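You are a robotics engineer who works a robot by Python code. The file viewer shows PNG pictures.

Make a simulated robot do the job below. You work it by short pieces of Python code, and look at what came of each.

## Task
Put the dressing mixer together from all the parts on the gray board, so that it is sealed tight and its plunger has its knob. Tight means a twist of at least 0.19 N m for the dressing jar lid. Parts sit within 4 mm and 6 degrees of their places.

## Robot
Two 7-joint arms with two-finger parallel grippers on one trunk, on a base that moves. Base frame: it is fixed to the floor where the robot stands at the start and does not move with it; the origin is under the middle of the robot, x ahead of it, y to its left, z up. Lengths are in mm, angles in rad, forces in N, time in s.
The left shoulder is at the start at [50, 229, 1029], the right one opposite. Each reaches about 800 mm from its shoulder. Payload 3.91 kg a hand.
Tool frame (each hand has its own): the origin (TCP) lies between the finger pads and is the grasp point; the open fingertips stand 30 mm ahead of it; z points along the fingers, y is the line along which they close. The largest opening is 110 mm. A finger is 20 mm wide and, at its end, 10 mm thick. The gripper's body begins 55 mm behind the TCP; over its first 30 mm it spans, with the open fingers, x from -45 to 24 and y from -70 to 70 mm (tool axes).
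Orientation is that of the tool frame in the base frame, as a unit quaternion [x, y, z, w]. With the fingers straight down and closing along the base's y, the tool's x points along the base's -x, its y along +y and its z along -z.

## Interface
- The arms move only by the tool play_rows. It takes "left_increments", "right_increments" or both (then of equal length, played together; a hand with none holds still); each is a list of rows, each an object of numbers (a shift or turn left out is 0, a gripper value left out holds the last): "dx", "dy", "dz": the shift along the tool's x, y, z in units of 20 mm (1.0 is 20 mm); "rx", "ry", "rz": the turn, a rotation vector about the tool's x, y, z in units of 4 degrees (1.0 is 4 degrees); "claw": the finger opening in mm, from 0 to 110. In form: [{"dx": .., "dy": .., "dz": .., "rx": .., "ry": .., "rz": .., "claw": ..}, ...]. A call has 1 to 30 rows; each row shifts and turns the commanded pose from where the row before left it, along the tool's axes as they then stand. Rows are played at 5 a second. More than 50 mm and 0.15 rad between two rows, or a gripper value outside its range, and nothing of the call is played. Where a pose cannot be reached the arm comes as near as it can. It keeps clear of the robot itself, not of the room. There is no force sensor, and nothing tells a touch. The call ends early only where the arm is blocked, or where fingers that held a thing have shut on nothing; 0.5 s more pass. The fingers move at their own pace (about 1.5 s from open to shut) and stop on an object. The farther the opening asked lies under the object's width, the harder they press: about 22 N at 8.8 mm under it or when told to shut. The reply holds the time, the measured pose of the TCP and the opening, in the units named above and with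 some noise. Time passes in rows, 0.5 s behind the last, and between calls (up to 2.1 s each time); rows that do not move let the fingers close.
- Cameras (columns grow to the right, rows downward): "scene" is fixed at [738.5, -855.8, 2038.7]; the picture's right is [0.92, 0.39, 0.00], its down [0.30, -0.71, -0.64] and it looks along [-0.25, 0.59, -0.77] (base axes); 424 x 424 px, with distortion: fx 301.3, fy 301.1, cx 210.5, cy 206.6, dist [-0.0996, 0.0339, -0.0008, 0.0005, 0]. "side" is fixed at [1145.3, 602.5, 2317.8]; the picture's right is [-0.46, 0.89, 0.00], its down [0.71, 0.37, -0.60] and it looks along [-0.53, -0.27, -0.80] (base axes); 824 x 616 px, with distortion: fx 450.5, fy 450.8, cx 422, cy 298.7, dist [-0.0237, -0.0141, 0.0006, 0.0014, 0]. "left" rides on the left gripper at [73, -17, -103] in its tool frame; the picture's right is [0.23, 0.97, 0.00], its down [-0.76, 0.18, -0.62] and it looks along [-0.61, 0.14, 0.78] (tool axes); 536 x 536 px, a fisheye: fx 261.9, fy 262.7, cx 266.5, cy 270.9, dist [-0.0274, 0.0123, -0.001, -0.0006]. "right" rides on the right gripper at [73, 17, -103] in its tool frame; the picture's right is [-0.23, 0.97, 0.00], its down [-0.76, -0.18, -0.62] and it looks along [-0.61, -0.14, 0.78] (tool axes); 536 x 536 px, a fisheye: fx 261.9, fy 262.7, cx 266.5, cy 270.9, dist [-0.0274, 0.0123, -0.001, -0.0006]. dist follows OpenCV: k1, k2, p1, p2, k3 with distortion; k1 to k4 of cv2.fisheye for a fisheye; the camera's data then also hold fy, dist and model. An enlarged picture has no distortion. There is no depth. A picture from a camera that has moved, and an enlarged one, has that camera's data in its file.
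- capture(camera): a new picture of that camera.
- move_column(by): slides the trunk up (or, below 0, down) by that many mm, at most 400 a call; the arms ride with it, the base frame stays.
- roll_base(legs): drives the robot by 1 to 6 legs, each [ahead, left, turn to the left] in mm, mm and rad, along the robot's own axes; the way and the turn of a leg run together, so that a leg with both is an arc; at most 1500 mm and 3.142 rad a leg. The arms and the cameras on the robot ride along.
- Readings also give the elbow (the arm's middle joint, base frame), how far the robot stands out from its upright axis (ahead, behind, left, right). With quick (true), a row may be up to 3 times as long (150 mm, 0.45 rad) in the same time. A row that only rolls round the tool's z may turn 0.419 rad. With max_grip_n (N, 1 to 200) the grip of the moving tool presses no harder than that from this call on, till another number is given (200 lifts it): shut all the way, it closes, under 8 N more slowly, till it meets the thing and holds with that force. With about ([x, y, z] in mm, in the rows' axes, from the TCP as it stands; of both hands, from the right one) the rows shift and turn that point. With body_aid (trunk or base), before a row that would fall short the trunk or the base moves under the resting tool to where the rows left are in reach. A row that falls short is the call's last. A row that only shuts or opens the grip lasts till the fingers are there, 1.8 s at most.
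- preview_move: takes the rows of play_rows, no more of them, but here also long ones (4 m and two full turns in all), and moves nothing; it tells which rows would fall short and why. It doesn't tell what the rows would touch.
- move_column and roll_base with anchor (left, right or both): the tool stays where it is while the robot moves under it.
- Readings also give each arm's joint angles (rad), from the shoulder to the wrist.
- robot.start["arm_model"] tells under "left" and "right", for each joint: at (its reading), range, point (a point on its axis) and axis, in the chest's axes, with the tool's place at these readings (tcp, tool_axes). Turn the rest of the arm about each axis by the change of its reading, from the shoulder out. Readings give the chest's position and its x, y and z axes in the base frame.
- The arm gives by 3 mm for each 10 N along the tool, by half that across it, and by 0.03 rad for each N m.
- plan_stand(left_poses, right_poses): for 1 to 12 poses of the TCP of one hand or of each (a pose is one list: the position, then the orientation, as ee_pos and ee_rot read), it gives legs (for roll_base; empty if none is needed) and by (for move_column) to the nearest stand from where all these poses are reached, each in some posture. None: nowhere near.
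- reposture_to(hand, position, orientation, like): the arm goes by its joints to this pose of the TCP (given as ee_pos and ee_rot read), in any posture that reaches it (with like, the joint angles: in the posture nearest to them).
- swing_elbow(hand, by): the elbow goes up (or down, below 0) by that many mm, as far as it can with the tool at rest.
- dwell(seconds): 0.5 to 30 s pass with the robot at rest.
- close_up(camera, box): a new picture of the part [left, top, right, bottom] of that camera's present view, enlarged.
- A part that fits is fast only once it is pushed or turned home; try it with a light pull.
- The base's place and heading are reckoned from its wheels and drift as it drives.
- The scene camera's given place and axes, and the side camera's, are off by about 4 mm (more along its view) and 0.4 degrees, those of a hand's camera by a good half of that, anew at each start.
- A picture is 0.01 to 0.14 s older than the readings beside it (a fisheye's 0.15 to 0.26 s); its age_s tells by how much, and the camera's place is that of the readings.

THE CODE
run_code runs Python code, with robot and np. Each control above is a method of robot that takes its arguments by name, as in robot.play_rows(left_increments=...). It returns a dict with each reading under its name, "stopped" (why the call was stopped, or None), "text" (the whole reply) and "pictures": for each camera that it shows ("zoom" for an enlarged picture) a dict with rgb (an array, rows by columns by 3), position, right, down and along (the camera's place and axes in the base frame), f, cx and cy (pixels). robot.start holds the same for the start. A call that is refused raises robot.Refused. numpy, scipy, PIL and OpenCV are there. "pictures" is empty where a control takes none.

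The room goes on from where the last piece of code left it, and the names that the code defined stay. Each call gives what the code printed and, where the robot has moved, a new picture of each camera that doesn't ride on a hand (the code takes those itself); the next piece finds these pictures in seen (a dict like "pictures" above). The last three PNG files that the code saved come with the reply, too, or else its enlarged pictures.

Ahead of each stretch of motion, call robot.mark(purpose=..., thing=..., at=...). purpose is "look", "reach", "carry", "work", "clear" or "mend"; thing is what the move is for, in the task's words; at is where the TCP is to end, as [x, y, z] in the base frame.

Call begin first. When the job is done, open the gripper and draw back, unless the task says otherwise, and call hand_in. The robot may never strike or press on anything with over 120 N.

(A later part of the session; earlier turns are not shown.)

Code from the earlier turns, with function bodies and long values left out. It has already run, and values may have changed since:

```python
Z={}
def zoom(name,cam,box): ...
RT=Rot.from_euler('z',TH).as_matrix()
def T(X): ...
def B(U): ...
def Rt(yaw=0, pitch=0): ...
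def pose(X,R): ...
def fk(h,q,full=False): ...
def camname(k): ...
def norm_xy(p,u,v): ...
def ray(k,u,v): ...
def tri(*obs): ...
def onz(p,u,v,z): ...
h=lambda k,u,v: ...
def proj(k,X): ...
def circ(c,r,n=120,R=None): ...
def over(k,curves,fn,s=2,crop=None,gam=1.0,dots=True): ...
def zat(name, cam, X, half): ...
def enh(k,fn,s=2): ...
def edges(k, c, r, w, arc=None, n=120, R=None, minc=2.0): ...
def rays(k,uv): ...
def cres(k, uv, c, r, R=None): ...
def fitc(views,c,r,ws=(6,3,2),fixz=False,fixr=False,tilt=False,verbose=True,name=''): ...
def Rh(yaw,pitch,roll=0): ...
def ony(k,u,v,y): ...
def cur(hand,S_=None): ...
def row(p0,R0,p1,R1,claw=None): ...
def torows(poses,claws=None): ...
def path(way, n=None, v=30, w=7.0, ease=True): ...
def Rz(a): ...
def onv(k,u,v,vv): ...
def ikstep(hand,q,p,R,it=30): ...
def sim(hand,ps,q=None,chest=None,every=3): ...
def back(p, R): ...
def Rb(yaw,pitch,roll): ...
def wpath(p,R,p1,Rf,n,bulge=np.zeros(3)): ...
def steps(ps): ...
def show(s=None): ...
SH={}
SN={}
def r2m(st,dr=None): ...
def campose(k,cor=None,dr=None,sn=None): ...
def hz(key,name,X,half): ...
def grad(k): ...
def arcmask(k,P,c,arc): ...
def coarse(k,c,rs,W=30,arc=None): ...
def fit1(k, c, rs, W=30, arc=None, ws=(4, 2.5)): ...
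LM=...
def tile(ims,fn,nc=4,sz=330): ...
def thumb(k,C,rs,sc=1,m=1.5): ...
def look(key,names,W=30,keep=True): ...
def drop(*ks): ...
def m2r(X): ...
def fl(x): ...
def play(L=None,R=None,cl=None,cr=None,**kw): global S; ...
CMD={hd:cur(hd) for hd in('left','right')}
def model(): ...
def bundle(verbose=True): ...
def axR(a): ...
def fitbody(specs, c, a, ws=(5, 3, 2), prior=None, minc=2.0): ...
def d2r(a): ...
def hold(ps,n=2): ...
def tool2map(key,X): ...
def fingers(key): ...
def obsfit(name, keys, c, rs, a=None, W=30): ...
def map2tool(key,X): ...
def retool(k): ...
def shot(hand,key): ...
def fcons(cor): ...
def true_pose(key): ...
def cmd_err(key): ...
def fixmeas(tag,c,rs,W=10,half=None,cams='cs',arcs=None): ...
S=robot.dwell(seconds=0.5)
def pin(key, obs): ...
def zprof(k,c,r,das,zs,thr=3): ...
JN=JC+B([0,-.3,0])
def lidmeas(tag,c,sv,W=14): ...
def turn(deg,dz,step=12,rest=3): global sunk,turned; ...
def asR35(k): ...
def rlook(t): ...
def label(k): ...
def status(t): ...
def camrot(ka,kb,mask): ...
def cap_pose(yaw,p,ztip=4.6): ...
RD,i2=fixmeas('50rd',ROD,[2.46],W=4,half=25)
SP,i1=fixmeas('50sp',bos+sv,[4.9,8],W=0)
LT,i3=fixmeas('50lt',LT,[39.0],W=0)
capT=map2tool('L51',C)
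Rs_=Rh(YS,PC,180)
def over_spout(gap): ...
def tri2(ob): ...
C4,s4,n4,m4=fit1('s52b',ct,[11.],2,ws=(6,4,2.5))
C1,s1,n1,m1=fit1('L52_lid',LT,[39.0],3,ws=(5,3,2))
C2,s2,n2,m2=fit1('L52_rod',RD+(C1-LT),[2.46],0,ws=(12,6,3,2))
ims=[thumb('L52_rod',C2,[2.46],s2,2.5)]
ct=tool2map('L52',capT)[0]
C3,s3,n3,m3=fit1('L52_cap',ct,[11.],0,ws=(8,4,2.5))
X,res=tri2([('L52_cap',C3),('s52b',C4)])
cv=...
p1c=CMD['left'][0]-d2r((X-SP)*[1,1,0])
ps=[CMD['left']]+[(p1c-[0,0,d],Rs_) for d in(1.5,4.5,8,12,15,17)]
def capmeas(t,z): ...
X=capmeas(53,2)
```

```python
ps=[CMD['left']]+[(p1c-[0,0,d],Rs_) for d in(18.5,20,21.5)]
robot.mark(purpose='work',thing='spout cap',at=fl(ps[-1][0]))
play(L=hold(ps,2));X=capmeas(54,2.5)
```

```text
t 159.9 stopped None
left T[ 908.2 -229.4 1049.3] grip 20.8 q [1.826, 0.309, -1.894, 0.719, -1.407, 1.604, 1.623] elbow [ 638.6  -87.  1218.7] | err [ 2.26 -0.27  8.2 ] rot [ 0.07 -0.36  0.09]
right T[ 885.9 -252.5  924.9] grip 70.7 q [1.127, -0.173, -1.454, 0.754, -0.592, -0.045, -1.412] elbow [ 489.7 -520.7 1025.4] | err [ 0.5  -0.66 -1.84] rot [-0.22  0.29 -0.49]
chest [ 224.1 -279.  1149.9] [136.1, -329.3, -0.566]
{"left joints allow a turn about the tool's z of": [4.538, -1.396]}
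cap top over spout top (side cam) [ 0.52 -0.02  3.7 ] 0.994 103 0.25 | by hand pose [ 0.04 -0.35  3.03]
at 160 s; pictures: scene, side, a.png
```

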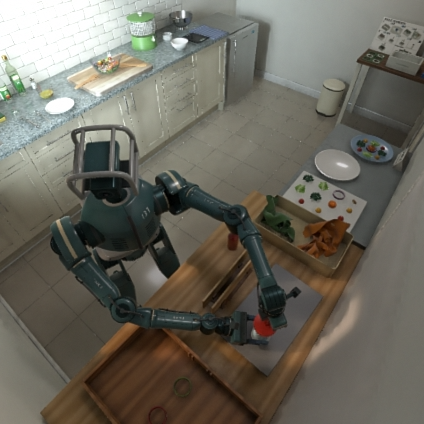

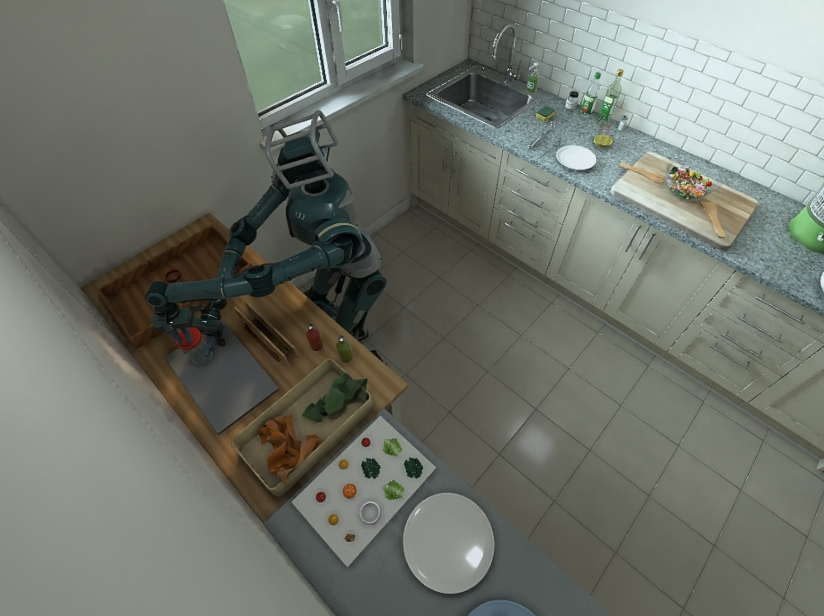

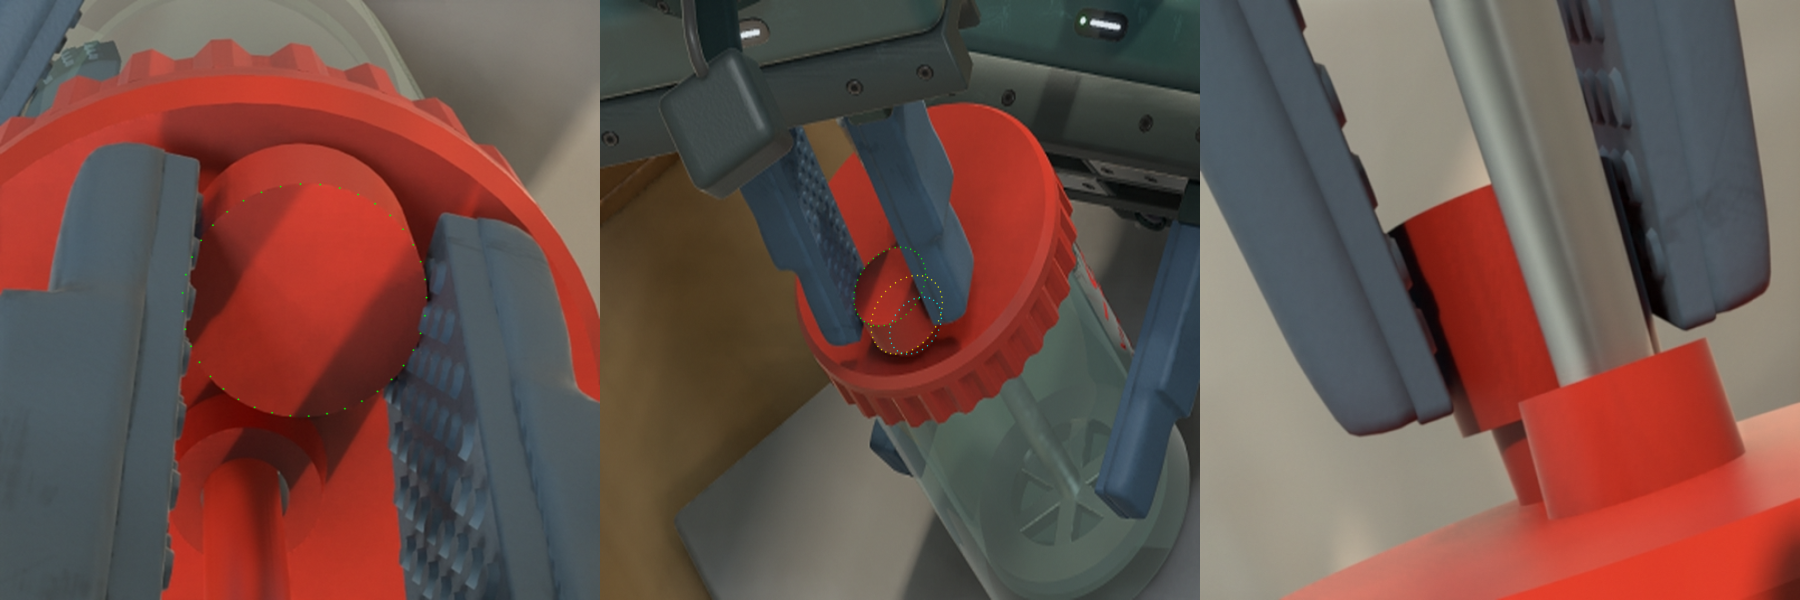

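```python
ps=[CMD['left']]+[(p1c-[0,0,d],Rs_) for d in(23,24.2)]
robot.mark(purpose='work',thing='spout cap',at=fl(ps[-1][0]))
play(L=hold(ps,1));X=capmeas(55,3)
tile([Z[f'R{t}_sp']['rgb'][130:480,120:470] for t in(53,54,55)],'b.png',3,600)
```

```text
t 160.7 stopped None
left T[ 904.  -229.8 1047.7] grip 21.2 q [1.829, 0.319, -1.894, 0.742, -1.412, 1.595, 1.637] elbow [ 640.1  -81.5 1222.3] | err [-1.88 -0.71  9.3 ] rot [ 0.02 -0.68  0.06]
right T[ 885.7 -252.5  924.9] grip 70.7 q [1.122, -0.173, -1.447, 0.756, -0.599, -0.047, -1.417] elbow [ 487.8 -521.9 1023.9] | err [ 0.28 -0.61 -1.84] rot [-0.15 -0.04 -0.4 ]
chest [ 224.1 -279.  1149.9] [136.1, -329.3, -0.566]
{"left joints allow a turn about the tool's z of": [4.538, -1.396]}
cap top over spout top (side cam) [ 0.03 -0.    3.57] 0.999 102 0.25 | by hand pose [ 0.12 -0.13  3.49]
at 161 s; pictures: scene, side, a.png, b.png
```

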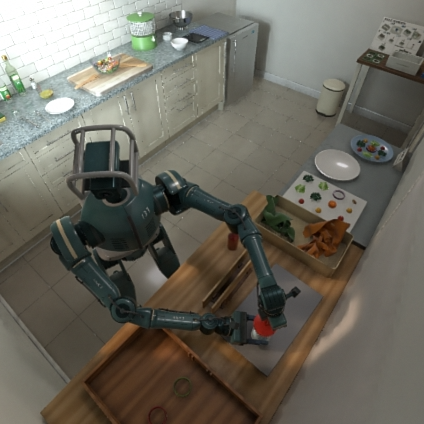

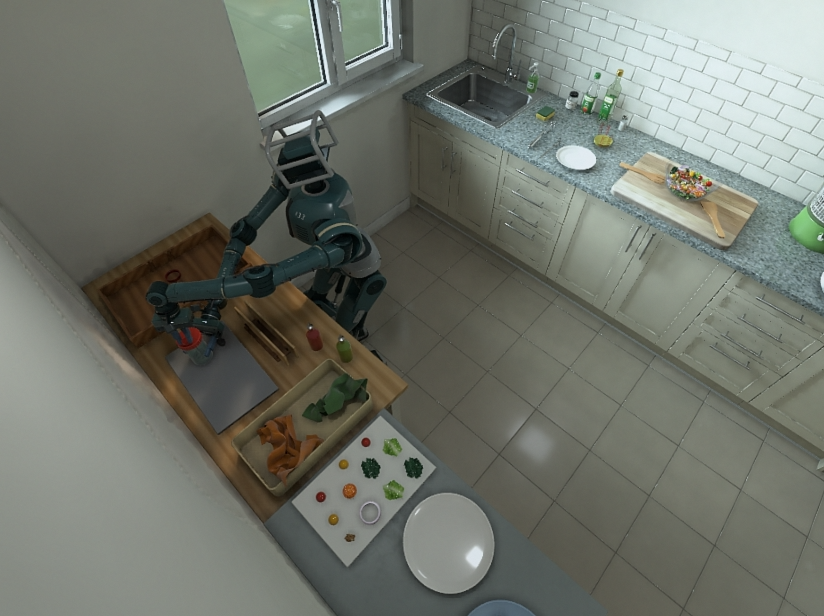

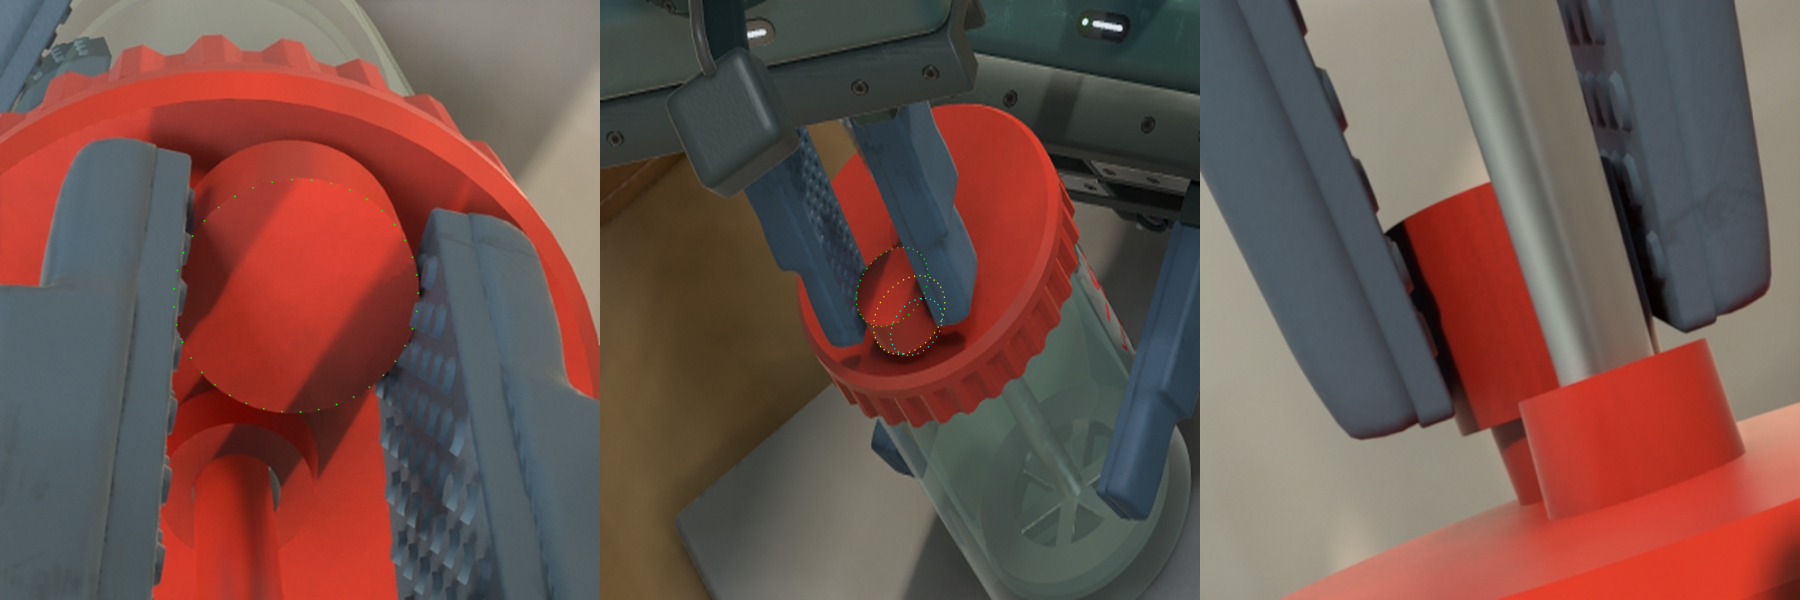

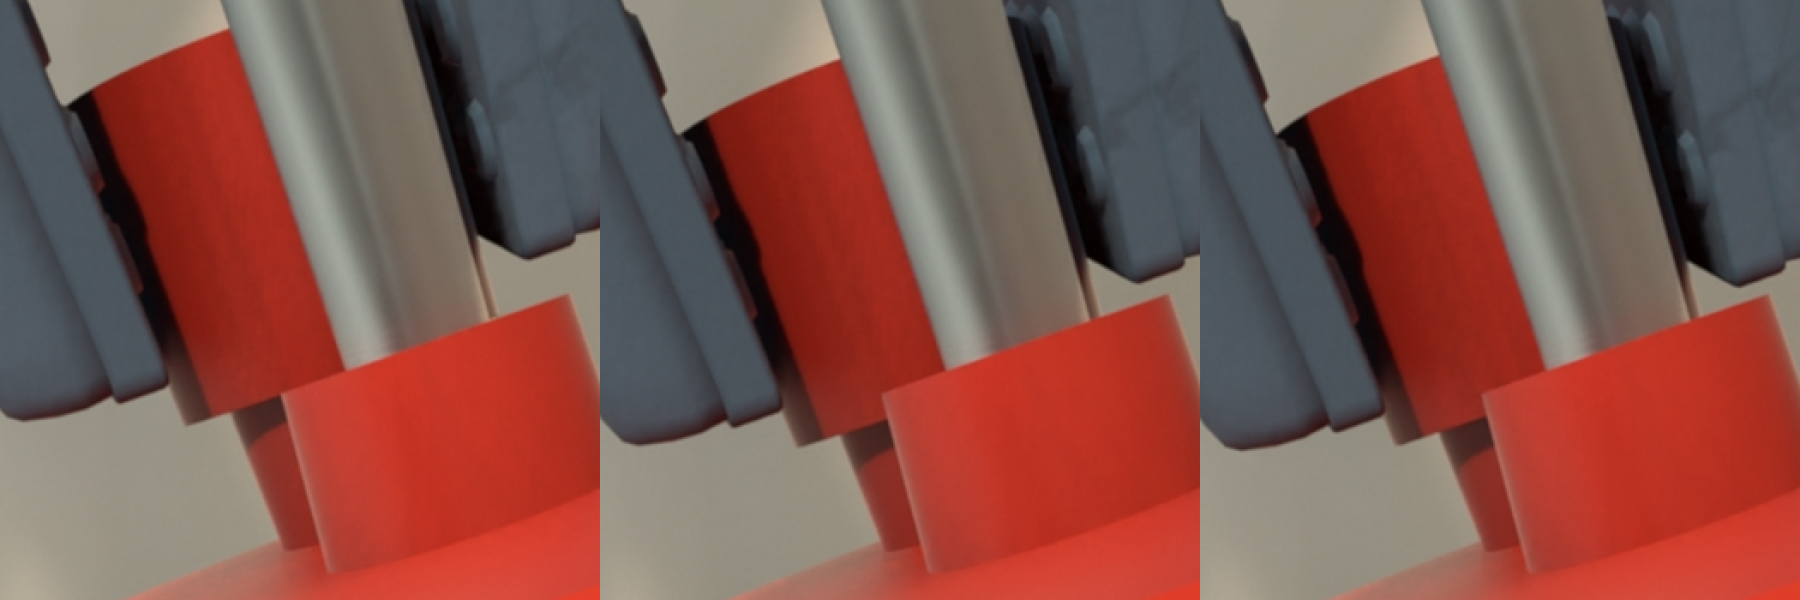

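```python
ps=[CMD['left']]+[(p1c-[0,0,d],Rs_) for d in(20,16.5,15)]
robot.mark(purpose='work',thing='spout cap',at=fl(p1c-[0,0,11.5]))
play(L=ps)
ps=[CMD['left']]+[(p1c-[0,0,d],Rs_) for d in(15,14,12.7,11.5)]
play(L=hold(ps,1),cl=0,max_grip_n=2.5);X=capmeas(56,3.3)
tile([Z[f'R{t}_sp']['rgb'][130:480,120:470] for t in(55,56)],'b.png',2,600)
```

```text
t 161.5 stopped None
left T[ 906.5 -229.3 1046.2] grip 20.9 q [1.827, 0.311, -1.892, 0.723, -1.407, 1.606, 1.625] elbow [ 641.   -83.7 1220. ] | err [ 0.58 -0.23 -1.4 ] rot [ 0.11 -0.19 -0.01]
right T[ 886.  -252.4  925. ] grip 70.7 q [1.131, -0.169, -1.463, 0.763, -0.586, -0.049, -1.408] elbow [ 490.6 -525.2 1023.9] | err [ 0.57 -0.53 -1.74] rot [-0.29  0.26 -0.4 ]
chest [ 223.9 -278.1 1149. ] [136.0, -329.3, -0.566]
{"left joints allow a turn about the tool's z of": [4.538, -1.396]}
t 162.7 stopped None
left T[ 905.8 -227.6 1049.6] grip 21.6 q [1.829, 0.312, -1.89, 0.723, -1.405, 1.609, 1.623] elbow [ 640.6  -86.3 1221.6] | err [-0.13  1.55 -1.5 ] rot [-0.05 -0.17 -0.02]
right T[ 886.1 -252.   925.6] grip 70.7 q [1.126, -0.169, -1.452, 0.763, -0.595, -0.047, -1.414] elbow [ 492.3 -524.3 1021.6] | err [ 0.65 -0.09 -1.14] rot [-0.25  0.01 -0.3 ]
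chest [ 224.1 -278.  1149.2] [136.1, -329.3, -0.566]
{"left joints allow a turn about the tool's z of": [4.538, -1.396]}
cap top over spout top (side cam) [ 0.31 -0.01  3.67] 1.001 104 0.22 | by hand pose [ 0.04 -0.01  2.86]
at 163 s; pictures: scene, side, a.png, b.png
```

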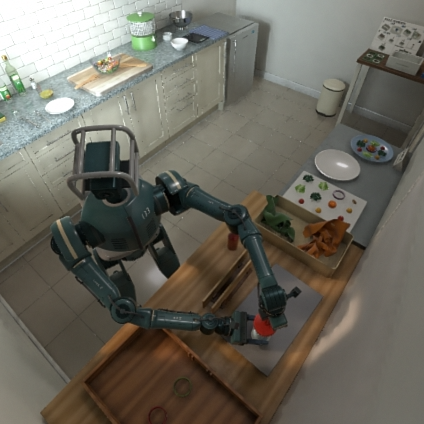

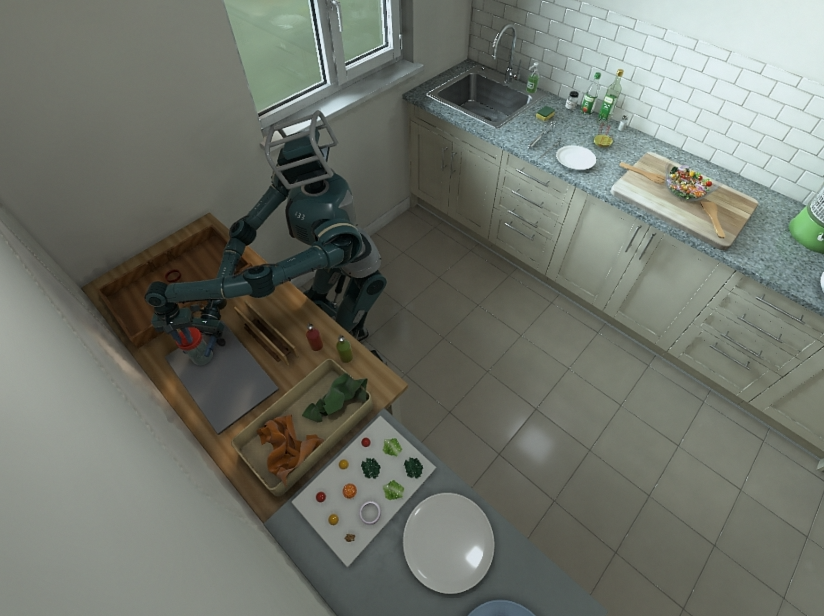

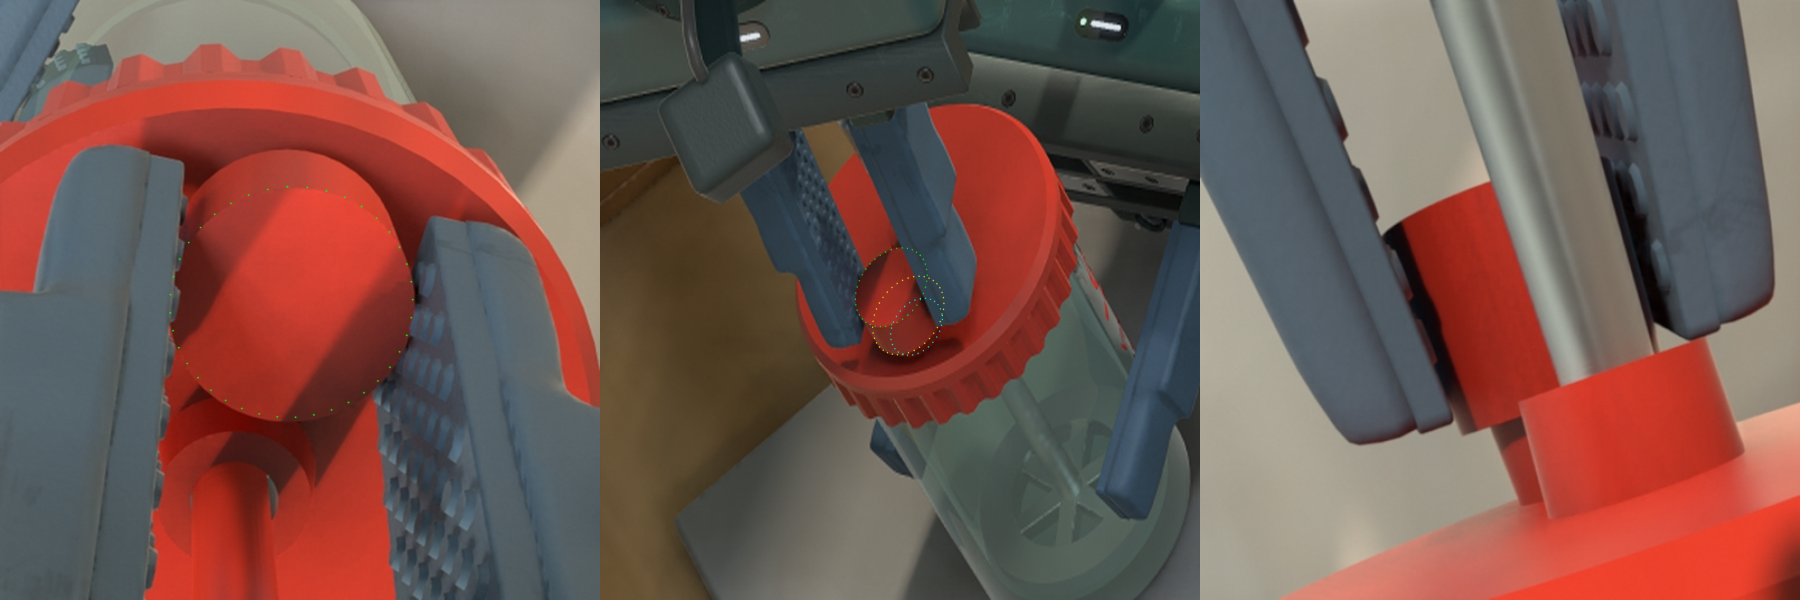

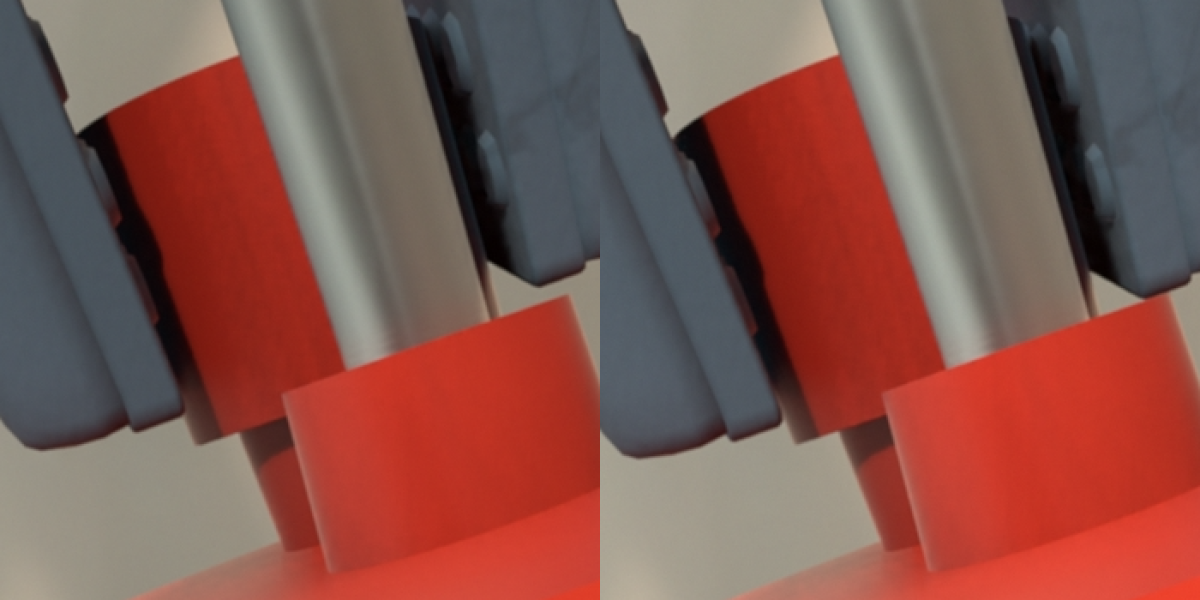

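```python
ps=[CMD['left']]+[(p1c-[0,0,d],Rs_) for d in(10,8.5)]
robot.mark(purpose='work',thing='spout cap',at=fl(ps[-1][0]))
play(L=hold(ps,1));X=capmeas(57,3.3)
tile([Z[f'R{t}_sp']['rgb'][130:480,120:470] for t in(56,57)],'b.png',2,600)
```

```text
t 163.4 stopped None
left T[ 905.3 -228.7 1053.7] grip 21.7 q [1.834, 0.309, -1.89, 0.717, -1.405, 1.616, 1.621] elbow [ 636.6  -88.3 1223.7] | err [-0.65  0.46 -0.4 ] rot [ 0.11 -0.19 -0.01]
right T[ 885.7 -252.5  925.1] grip 70.7 q [1.122, -0.168, -1.447, 0.766, -0.597, -0.047, -1.415] elbow [ 487.3 -522.7 1020.4] | err [ 0.28 -0.61 -1.64] rot [-0.03 -0.06 -0.15]
chest [ 224.  -278.  1149.2] [136.1, -329.3, -0.566]
{"left joints allow a turn about the tool's z of": [4.538, -1.396]}
cap top over spout top (side cam) [-0.22  0.01  4.87] 0.996 86 0.22 | by hand pose [0.69 1.02 7.59]
at 163 s; pictures: scene, side, a.png, b.png
```

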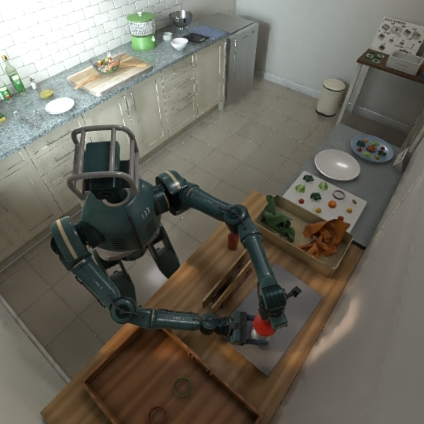

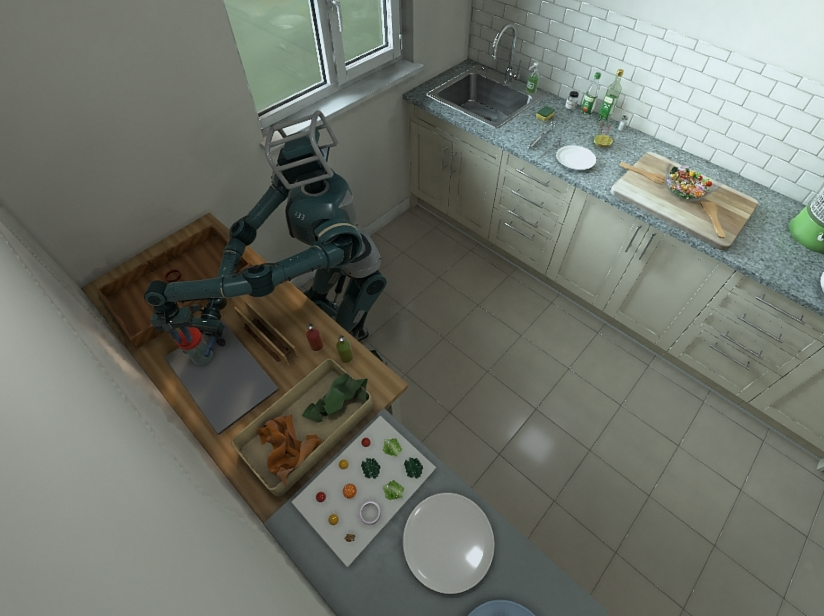

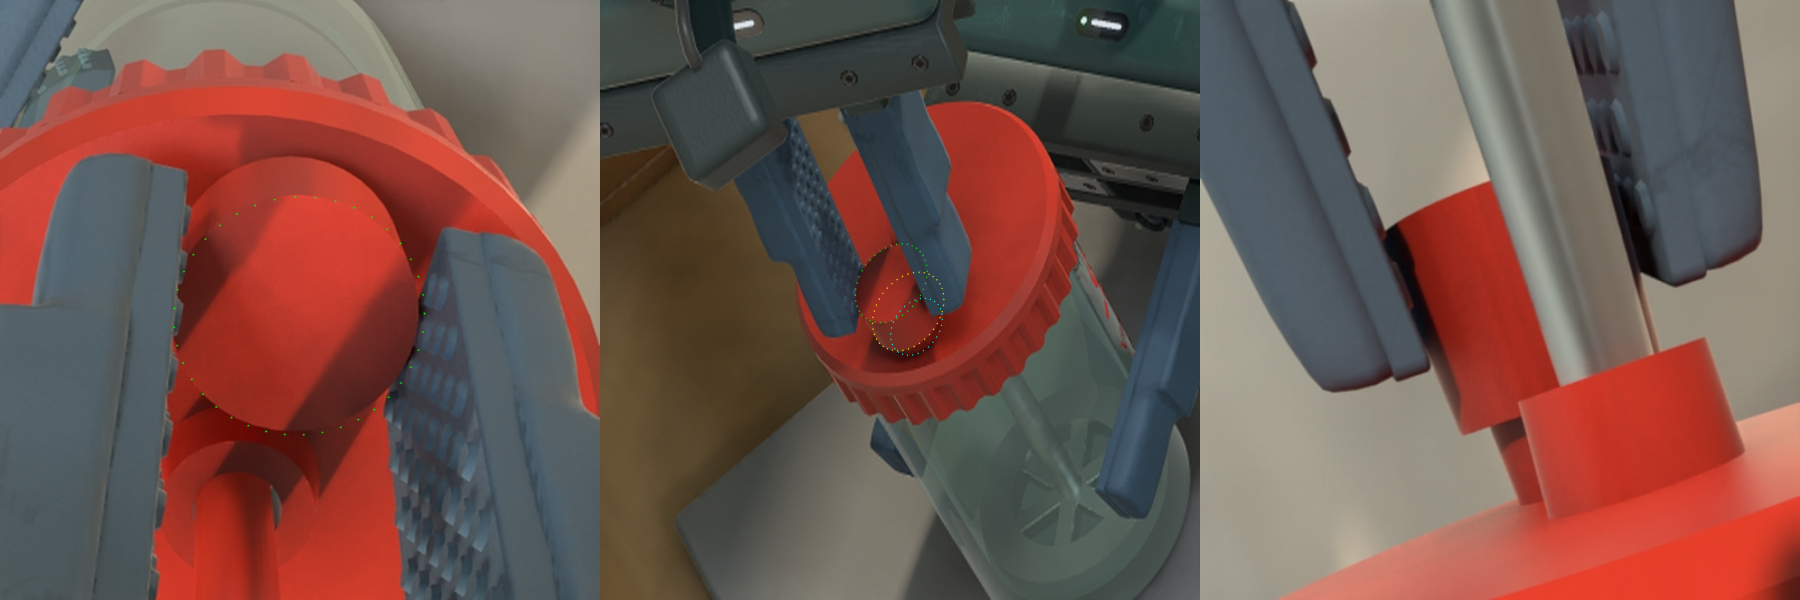

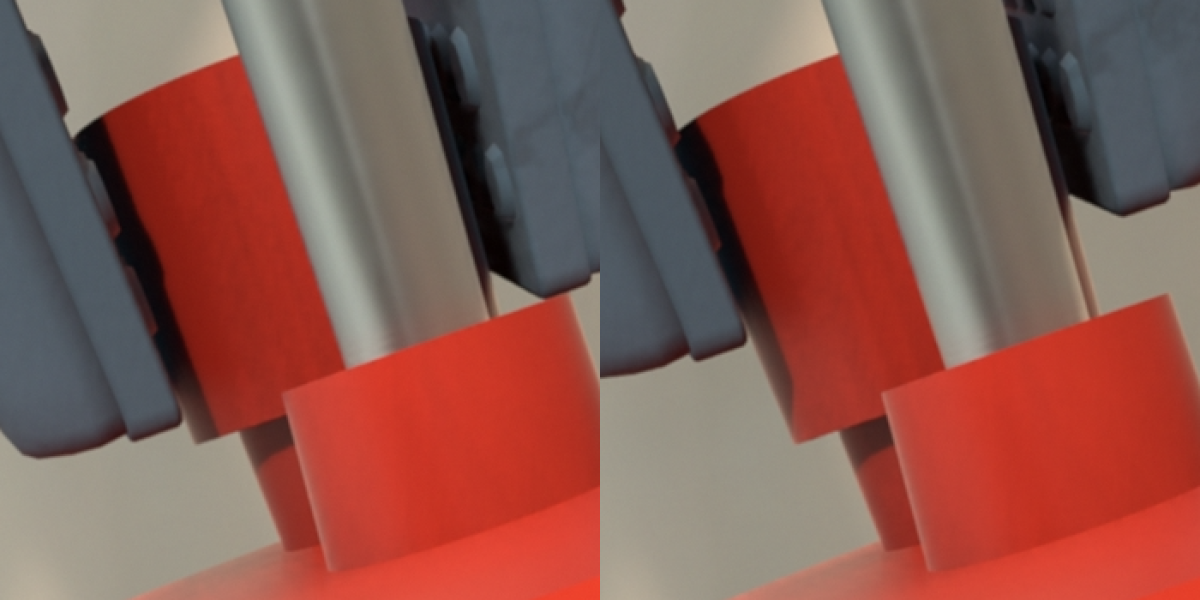

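```python
kc,krs=LM['knob'];zat('s57k','side',kc-[0,0,10],28);zat('c57k','scene',kc-[0,0,10],28)
def crop_about(k,X,half,gam=.5,sz=600):
    u,v=proj(k,X)[0];o,M=campose(k);u2,v2=proj(k,np.array(X)+half*M[:,0])[0];w=int(np.hypot(u2-u,v2-v))
    return (u-w,v-w,u+w,v+w),sz/(2*w)
ims=[]
for k in('s57k','c57k'):
    cr_,s_=crop_about(k,kc-[0,0,10],24)
    ims+= [over(k,[],None,s_,cr_,.5),over(k,[circ(kc,10,30),circ(kc-[0,0,4],14,40),circ(kc-[0,0,23],9,30)],None,s_,cr_,.5)]
tile(ims,'a.png',2,600)
KN=m2r(kc);PK=28;YK=-5;Rk=Rh(YK,PK,180);gk=KN-[0,0,4]-20*Rk[:,2];prek=gk-32*Rk[:,2]
pl=CMD['left'][0]
wayL=[CMD['left'],(pl+[0,0,35],Rh(50,12,180)),(B([880,-232,1114]),Rh(32,18,180)),(B([812,-235,1085]),Rh(10,26,180)),(prek+RT@[-6,0,45],Rk),(prek,Rk)]
psL=path(wayL,v=22,w=6);print(len(psL));q=sim('left',psL,every=2);sim('left',path([(prek,Rk),(gk,Rk)],n=3),q=q)
pr,Rr=CMD['right'];Rw=Rh(38,75,180);pw=B([800,-425,1010])
wayR=[CMD['right'],(pr-60*Rr[:,2],Rr),(pr-90*Rr[:,2]+RT@[4,-10,6],Rr),(pw,Rw)]
psR=path(wayR,v=15,w=4);print(len(psR));sim('right',psR,every=2)
```

```text
19
0 [ 1.84  0.3  -1.89  0.71 -1.4   1.62  1.62] err 0.0 tcp [ 906. -229. 1054.] elbow [ 640.  -87. 1222.] D 586
2 [ 1.87  0.29 -1.89  0.69 -1.41  1.65  1.55] err 0.0 tcp [ 906. -229. 1078.] elbow [ 636.  -89. 1233.] D 587
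4 [ 1.94  0.33 -1.89  0.82 -1.44  1.64  1.46] err 0.0 tcp [ 900. -230. 1104.] elbow [ 631.  -74. 1251.] D 576
6 [ 2.    0.43 -1.89  1.07 -1.48  1.6   1.42] err 0.0 tcp [ 878. -232. 1114.] elbow [ 625.  -43. 1264.] D 545
8 [ 2.05  0.56 -1.9   1.41 -1.55  1.52  1.44] err 0.0 tcp [ 842. -234. 1104.] elbow [ 616.   -2. 1269.] D 491
10 [ 2.06  0.65 -1.92  1.66 -1.64  1.44  1.43] err 0.0 tcp [ 811. -235. 1083.] elbow [ 608.   26. 1265.] D 441
12 [ 2.02  0.7  -1.94  1.79 -1.72  1.35  1.44] err 0.0 tcp [ 795. -236. 1048.] elbow [ 609.   40. 1251.] D 414
14 [ 1.95  0.74 -1.99  1.87 -1.84  1.24  1.44] err 0.0 tcp [ 786. -237. 1000.] elbow [ 612.   48. 1232.] D 394
16 [ 1.87  0.74 -2.03  1.88 -1.94  1.16  1.45] err 0.0 tcp [ 786. -237.  957.] elbow [ 617.   46. 1213.] D 393
18 [ 1.83  0.72 -2.05  1.85 -1.98  1.12  1.47] err 0.0 tcp [ 790. -237.  935.] elbow [ 621.   42. 1203.] D 399
0 [ 1.83  0.72 -2.05  1.85 -1.98  1.12  1.47] err 0.0 tcp [ 790. -237.  935.] elbow [ 621.   42. 1203.] D 399
3 [ 1.77  0.69 -2.07  1.77 -2.02  1.07  1.46] err 0.0 tcp [ 805. -239.  907.] elbow [ 627.   33. 1188.] D 417
18
0 [ 1.13 -0.16 -1.46  0.78 -0.59 -0.05 -1.41] err 0.0 tcp [ 885. -252.  927.] elbow [ 489. -525. 1022.] D 580
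2 [ 1.16 -0.08 -1.54  0.92 -0.53 -0.13 -1.38] err 0.0 tcp [ 872. -259.  928.] elbow [ 489. -549. 1027.] D 565
4 [ 1.2   0.04 -1.62  1.13 -0.46 -0.23 -1.37] err 0.0 tcp [ 848. -276.  934.] elbow [ 485. -588. 1036.] D 537
6 [ 1.24  0.15 -1.66  1.29 -0.42 -0.29 -1.38] err 0.0 tcp [ 827. -296.  941.] elbow [ 478. -620. 1046.] D 511
8 [ 1.28  0.24 -1.69  1.41 -0.38 -0.31 -1.38] err 0.0 tcp [ 814. -320.  952.] elbow [ 470. -648. 1059.] D 491
10 [ 1.34  0.32 -1.73  1.49 -0.32 -0.29 -1.38] err 0.0 tcp [ 805. -344.  964.] elbow [ 463. -672. 1079.] D 476
12 [ 1.41  0.4  -1.77  1.55 -0.27 -0.25 -1.38] err 0.0 tcp [ 799. -370.  978.] elbow [ 453. -693. 1100.] D 464
14 [ 1.49  0.47 -1.81  1.58 -0.23 -0.19 -1.37] err 0.0 tcp [ 797. -397.  993.] elbow [ 443. -710. 1121.] D 458
16 [ 1.55  0.51 -1.84  1.58 -0.2  -0.12 -1.36] err 0.0 tcp [ 799. -420. 1007.] elbow [ 435. -721. 1139.] D 458
17 [ 1.57  0.52 -1.85  1.57 -0.19 -0.1  -1.36] err 0.0 tcp [ 800. -425. 1010.] elbow [ 434. -723. 1142.] D 459
at 163 s; pictures: a.png
```

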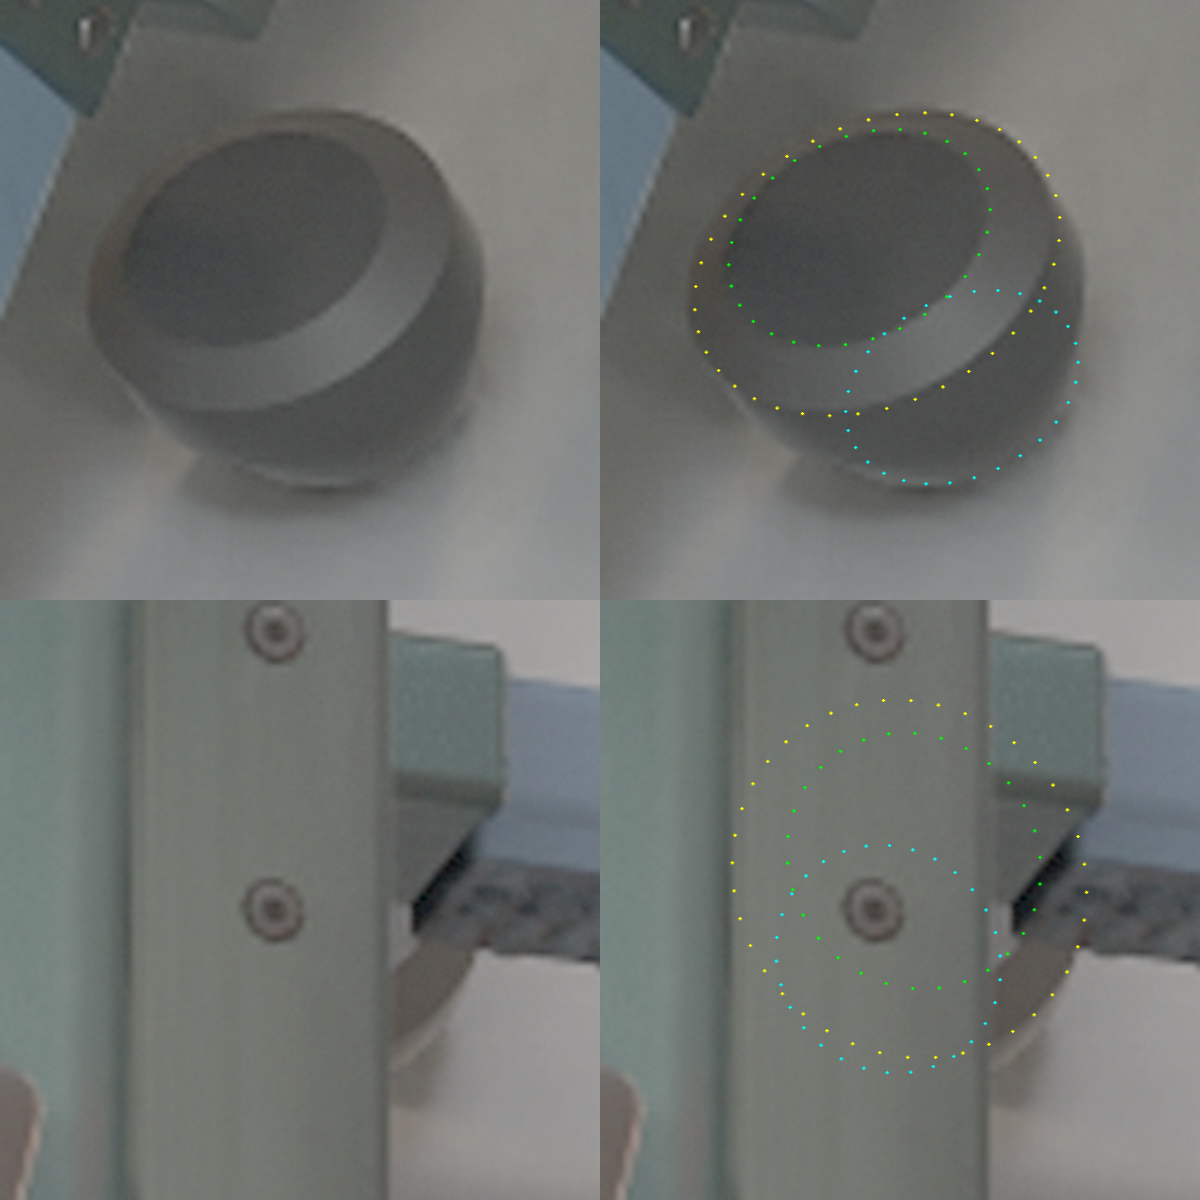

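```python
L_=[psL[0]]+[(pl+[0,0,d],psL[0][1]) for d in(3,8)];wayL[0]=L_[-1];L_=L_[:-1]+path(wayL,n=19)
t=robot.preview_move(left_increments=torows(L_),right_increments=torows(hold(psR,len(L_)-len(psR))))['text'];print(t)
assert 'every row' in t
robot.mark(purpose='clear',thing='spout cap and dressing jar',at=fl(pl))
play(L=[CMD['left']]*2,R=[CMD['right']]*2,cl=48,cr=110)
assert S['left_grip_width']>44 and S['right_grip_width']>105
robot.mark(purpose='reach',thing='plunger knob',at=fl(prek))
play(L=hold(L_,2),R=psR,max_grip_n=200)
shot('left','L58');shot('right','R58');hz('L58','k',kc-[0,0,10],24);hz('R58','k',kc-[0,0,10],24)
tile([Z['L58']['rgb'],Z['R58']['rgb'],over('L58_k',[],None,1,None,.5),over('R58_k',[],None,1,None,.5)],'a.png',2,600)
```

```text
every row is in reach
t 164.4 stopped None
left T[ 906.6 -228.1 1054.5] grip 47.8 q [1.836, 0.311, -1.89, 0.719, -1.405, 1.618, 1.62] elbow [ 639.2  -83.7 1221.9] | err [0.74 1.06 0.4 ] rot [ 0.11 -0.19 -0.01]
right T[ 885.8 -252.5  925.6] grip 109.7 q [1.124, -0.168, -1.447, 0.763, -0.597, -0.047, -1.415] elbow [ 489.3 -522.4 1023.9] | err [ 0.38 -0.59 -1.14] rot [-0.03 -0.06 -0.15]
chest [ 223.6 -277.9 1149.2] [136.1, -329.3, -0.566]
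{"left joints allow a turn about the tool's z of": [4.538, -1.396], "right joints allow a turn about the tool's z of": [4.712, -2.967]}
t 169.1 stopped None
left T[ 791.4 -236.8  935.3] grip 47.8 q [1.834, 0.728, -2.061, 1.854, -1.979, 1.122, 1.473] elbow [ 619.3   40.1 1201.5] | err [ 0.96  0.6  -0.14] rot [0.14 0.14 0.18]
right T[ 800.  -427.2 1009. ] grip 109.7 q [1.562, 0.517, -1.85, 1.573, -0.194, -0.106, -1.356] elbow [ 433.3 -723.2 1142.7] | err [-0.05 -2.23 -1.  ] rot [ 0.06  0.11 -0.17]
chest [ 223.6 -278.  1149.2] [136.1, -329.3, -0.566]
{"left joints allow a turn about the tool's z of": [4.538, -1.571], "right joints allow a turn about the tool's z of": [6.283, -3.142]}
at 169 s; pictures: scene, side, a.png
```

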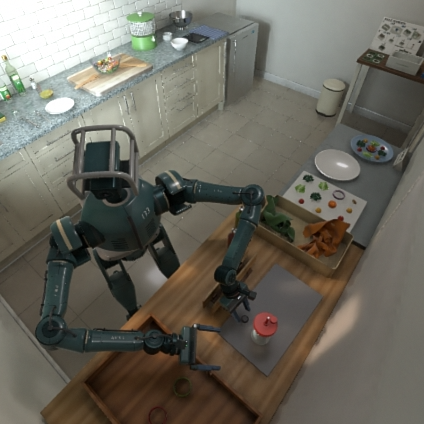

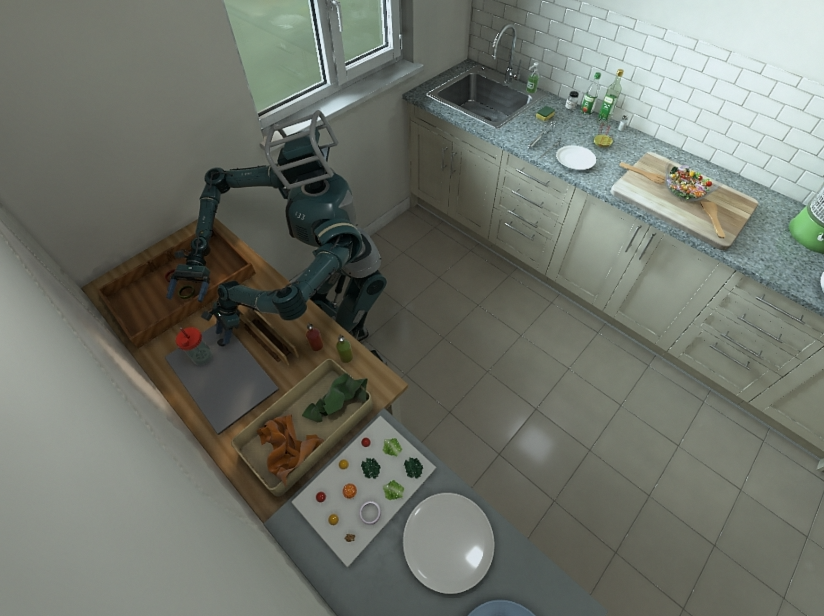

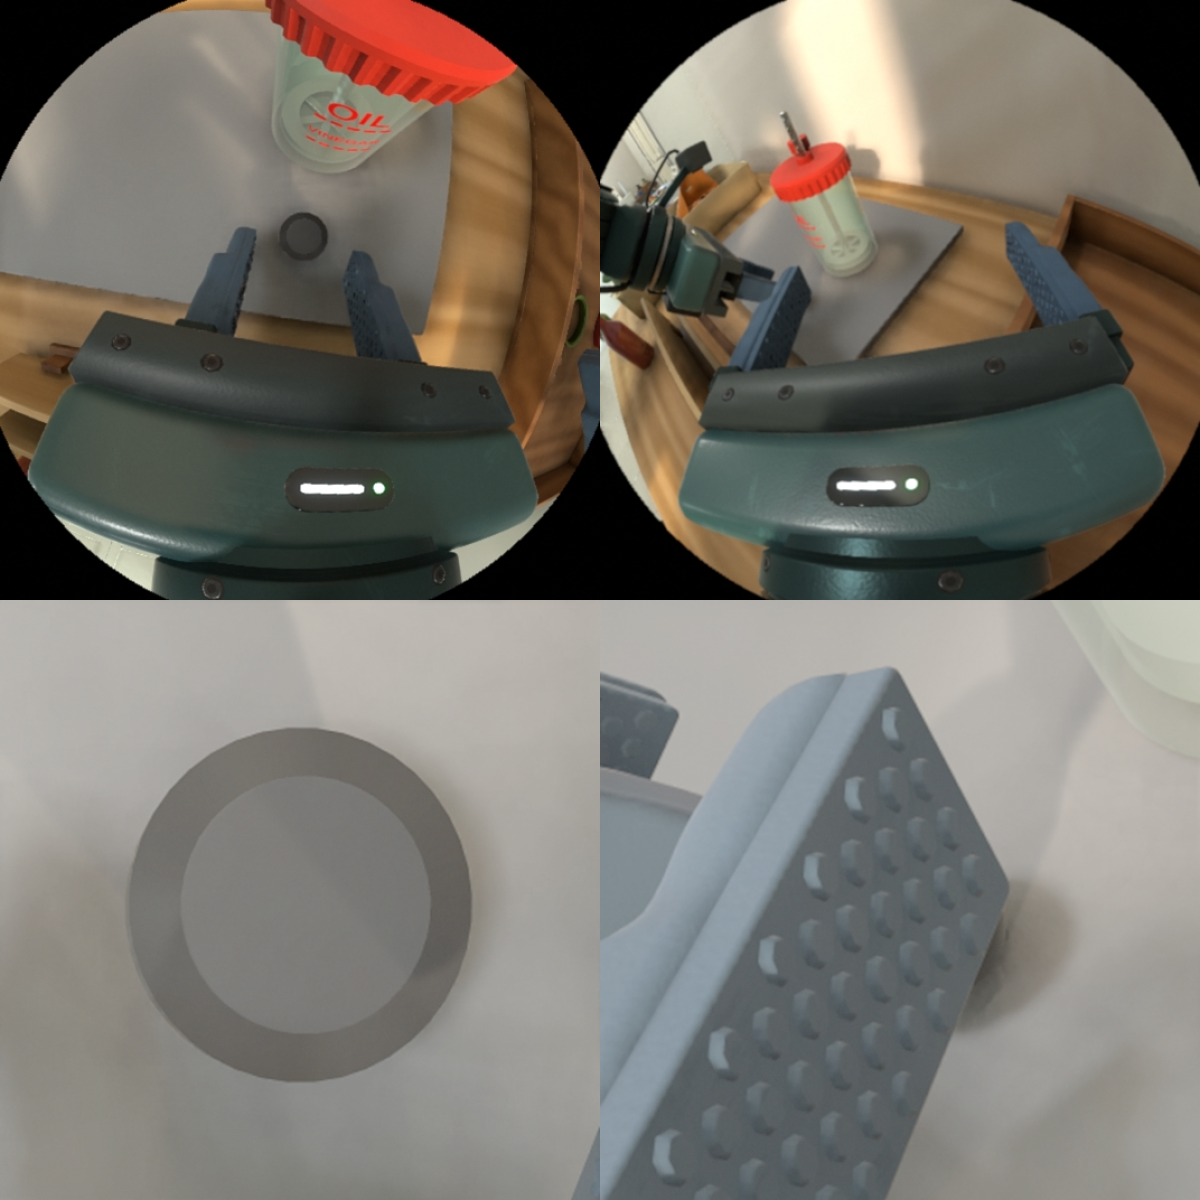

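```python
RD,i2=fixmeas('58rd',RD,[2.48],W=4,half=25);print('rod',T(m2r(RD)))
LT,i3=fixmeas('58lt',LT,[39.0],W=3);print('lid top',T(m2r(LT)),(LT-JN)[2])
CP,i1=fixmeas('58cp',SP+[0,0,3],[11.],W=3);print('cap',T(m2r(CP)),RT.T@(CP-LT))
KT,i4=fixmeas('58k',kc,[9.95],W=3);print('knob',T(m2r(KT)))
C,sc,ne,md=fit1('L58_k',kc,[10.],4);print(RT.T@(C-kc),sc,ne,md)
C_,sc_,ne,md=fit1('L58_k',C-[0,0,4],[14.],0,ws=(6,3));print(RT.T@(C_-kc),sc_,ne,md)
pin('L58',[('L58_k',*proj('L58_k',C)[0],kc)]);e,r=cmd_err('L58');print(map2tool('L58',kc),Rk.T@(KN-prek))
ims=[]
for k in('s58k','c58k'):
    cr_,s_=crop_about(k,kc-[0,0,10],24)
    ims+= [over(k,[],None,s_,cr_,.5),over(k,[circ(kc,10,30),circ(kc-[0,0,3],14,40),circ(kc-[0,0,13],14,40),circ(kc-[0,0,23],9,30)],None,s_,cr_,.5)]
tile(ims,'b.png',2,600);tile(i2+i3+i1+i4,'a.png',4,350)
```

```text
c58rd d [ 0.22 -0.33] 1.01 120 0.02
s58rd d [ 0.14 -0.29] 0.978 120 0.23
rod [ 894.9 -246.8 1065.8]
c58lt d [ 0.19 -0.24] 1.001 93 0.06
s58lt d [ 0.12 -0.21] 0.999 112 0.22
lid top [ 895.2 -247.  1008.3] 7.559956462142395
c58cp d [0.11 0.21] 1.003 119 0.03
s58cp d [ 0.07 -1.29] 1.001 117 0.03
cap [ 909.5 -225.4 1027.5] [14.542 21.517 19.234]
c58k d [ 0.16 -0.08] 1.003 120 0.02
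s58k d [ 0.38 -1.72] 1.012 59 0.6
knob [ 815.2 -240.1  895. ]
[0.251 0.624 0.   ] 0.9921696246986055 120 0.01653060379332221
[ 0.284  0.522 -4.   ] 0.9985190999851512 113 0.22134537945788207
L58 true-cmd [-0.47  0.79 -1.52] [0.27 0.11 0.3 ] read-cmd [ 0.96  0.6  -0.14]
[ 3.183  1.06  47.363] [ 1.878 -0.    48.468]
at 169 s; pictures: b.png, a.png
```

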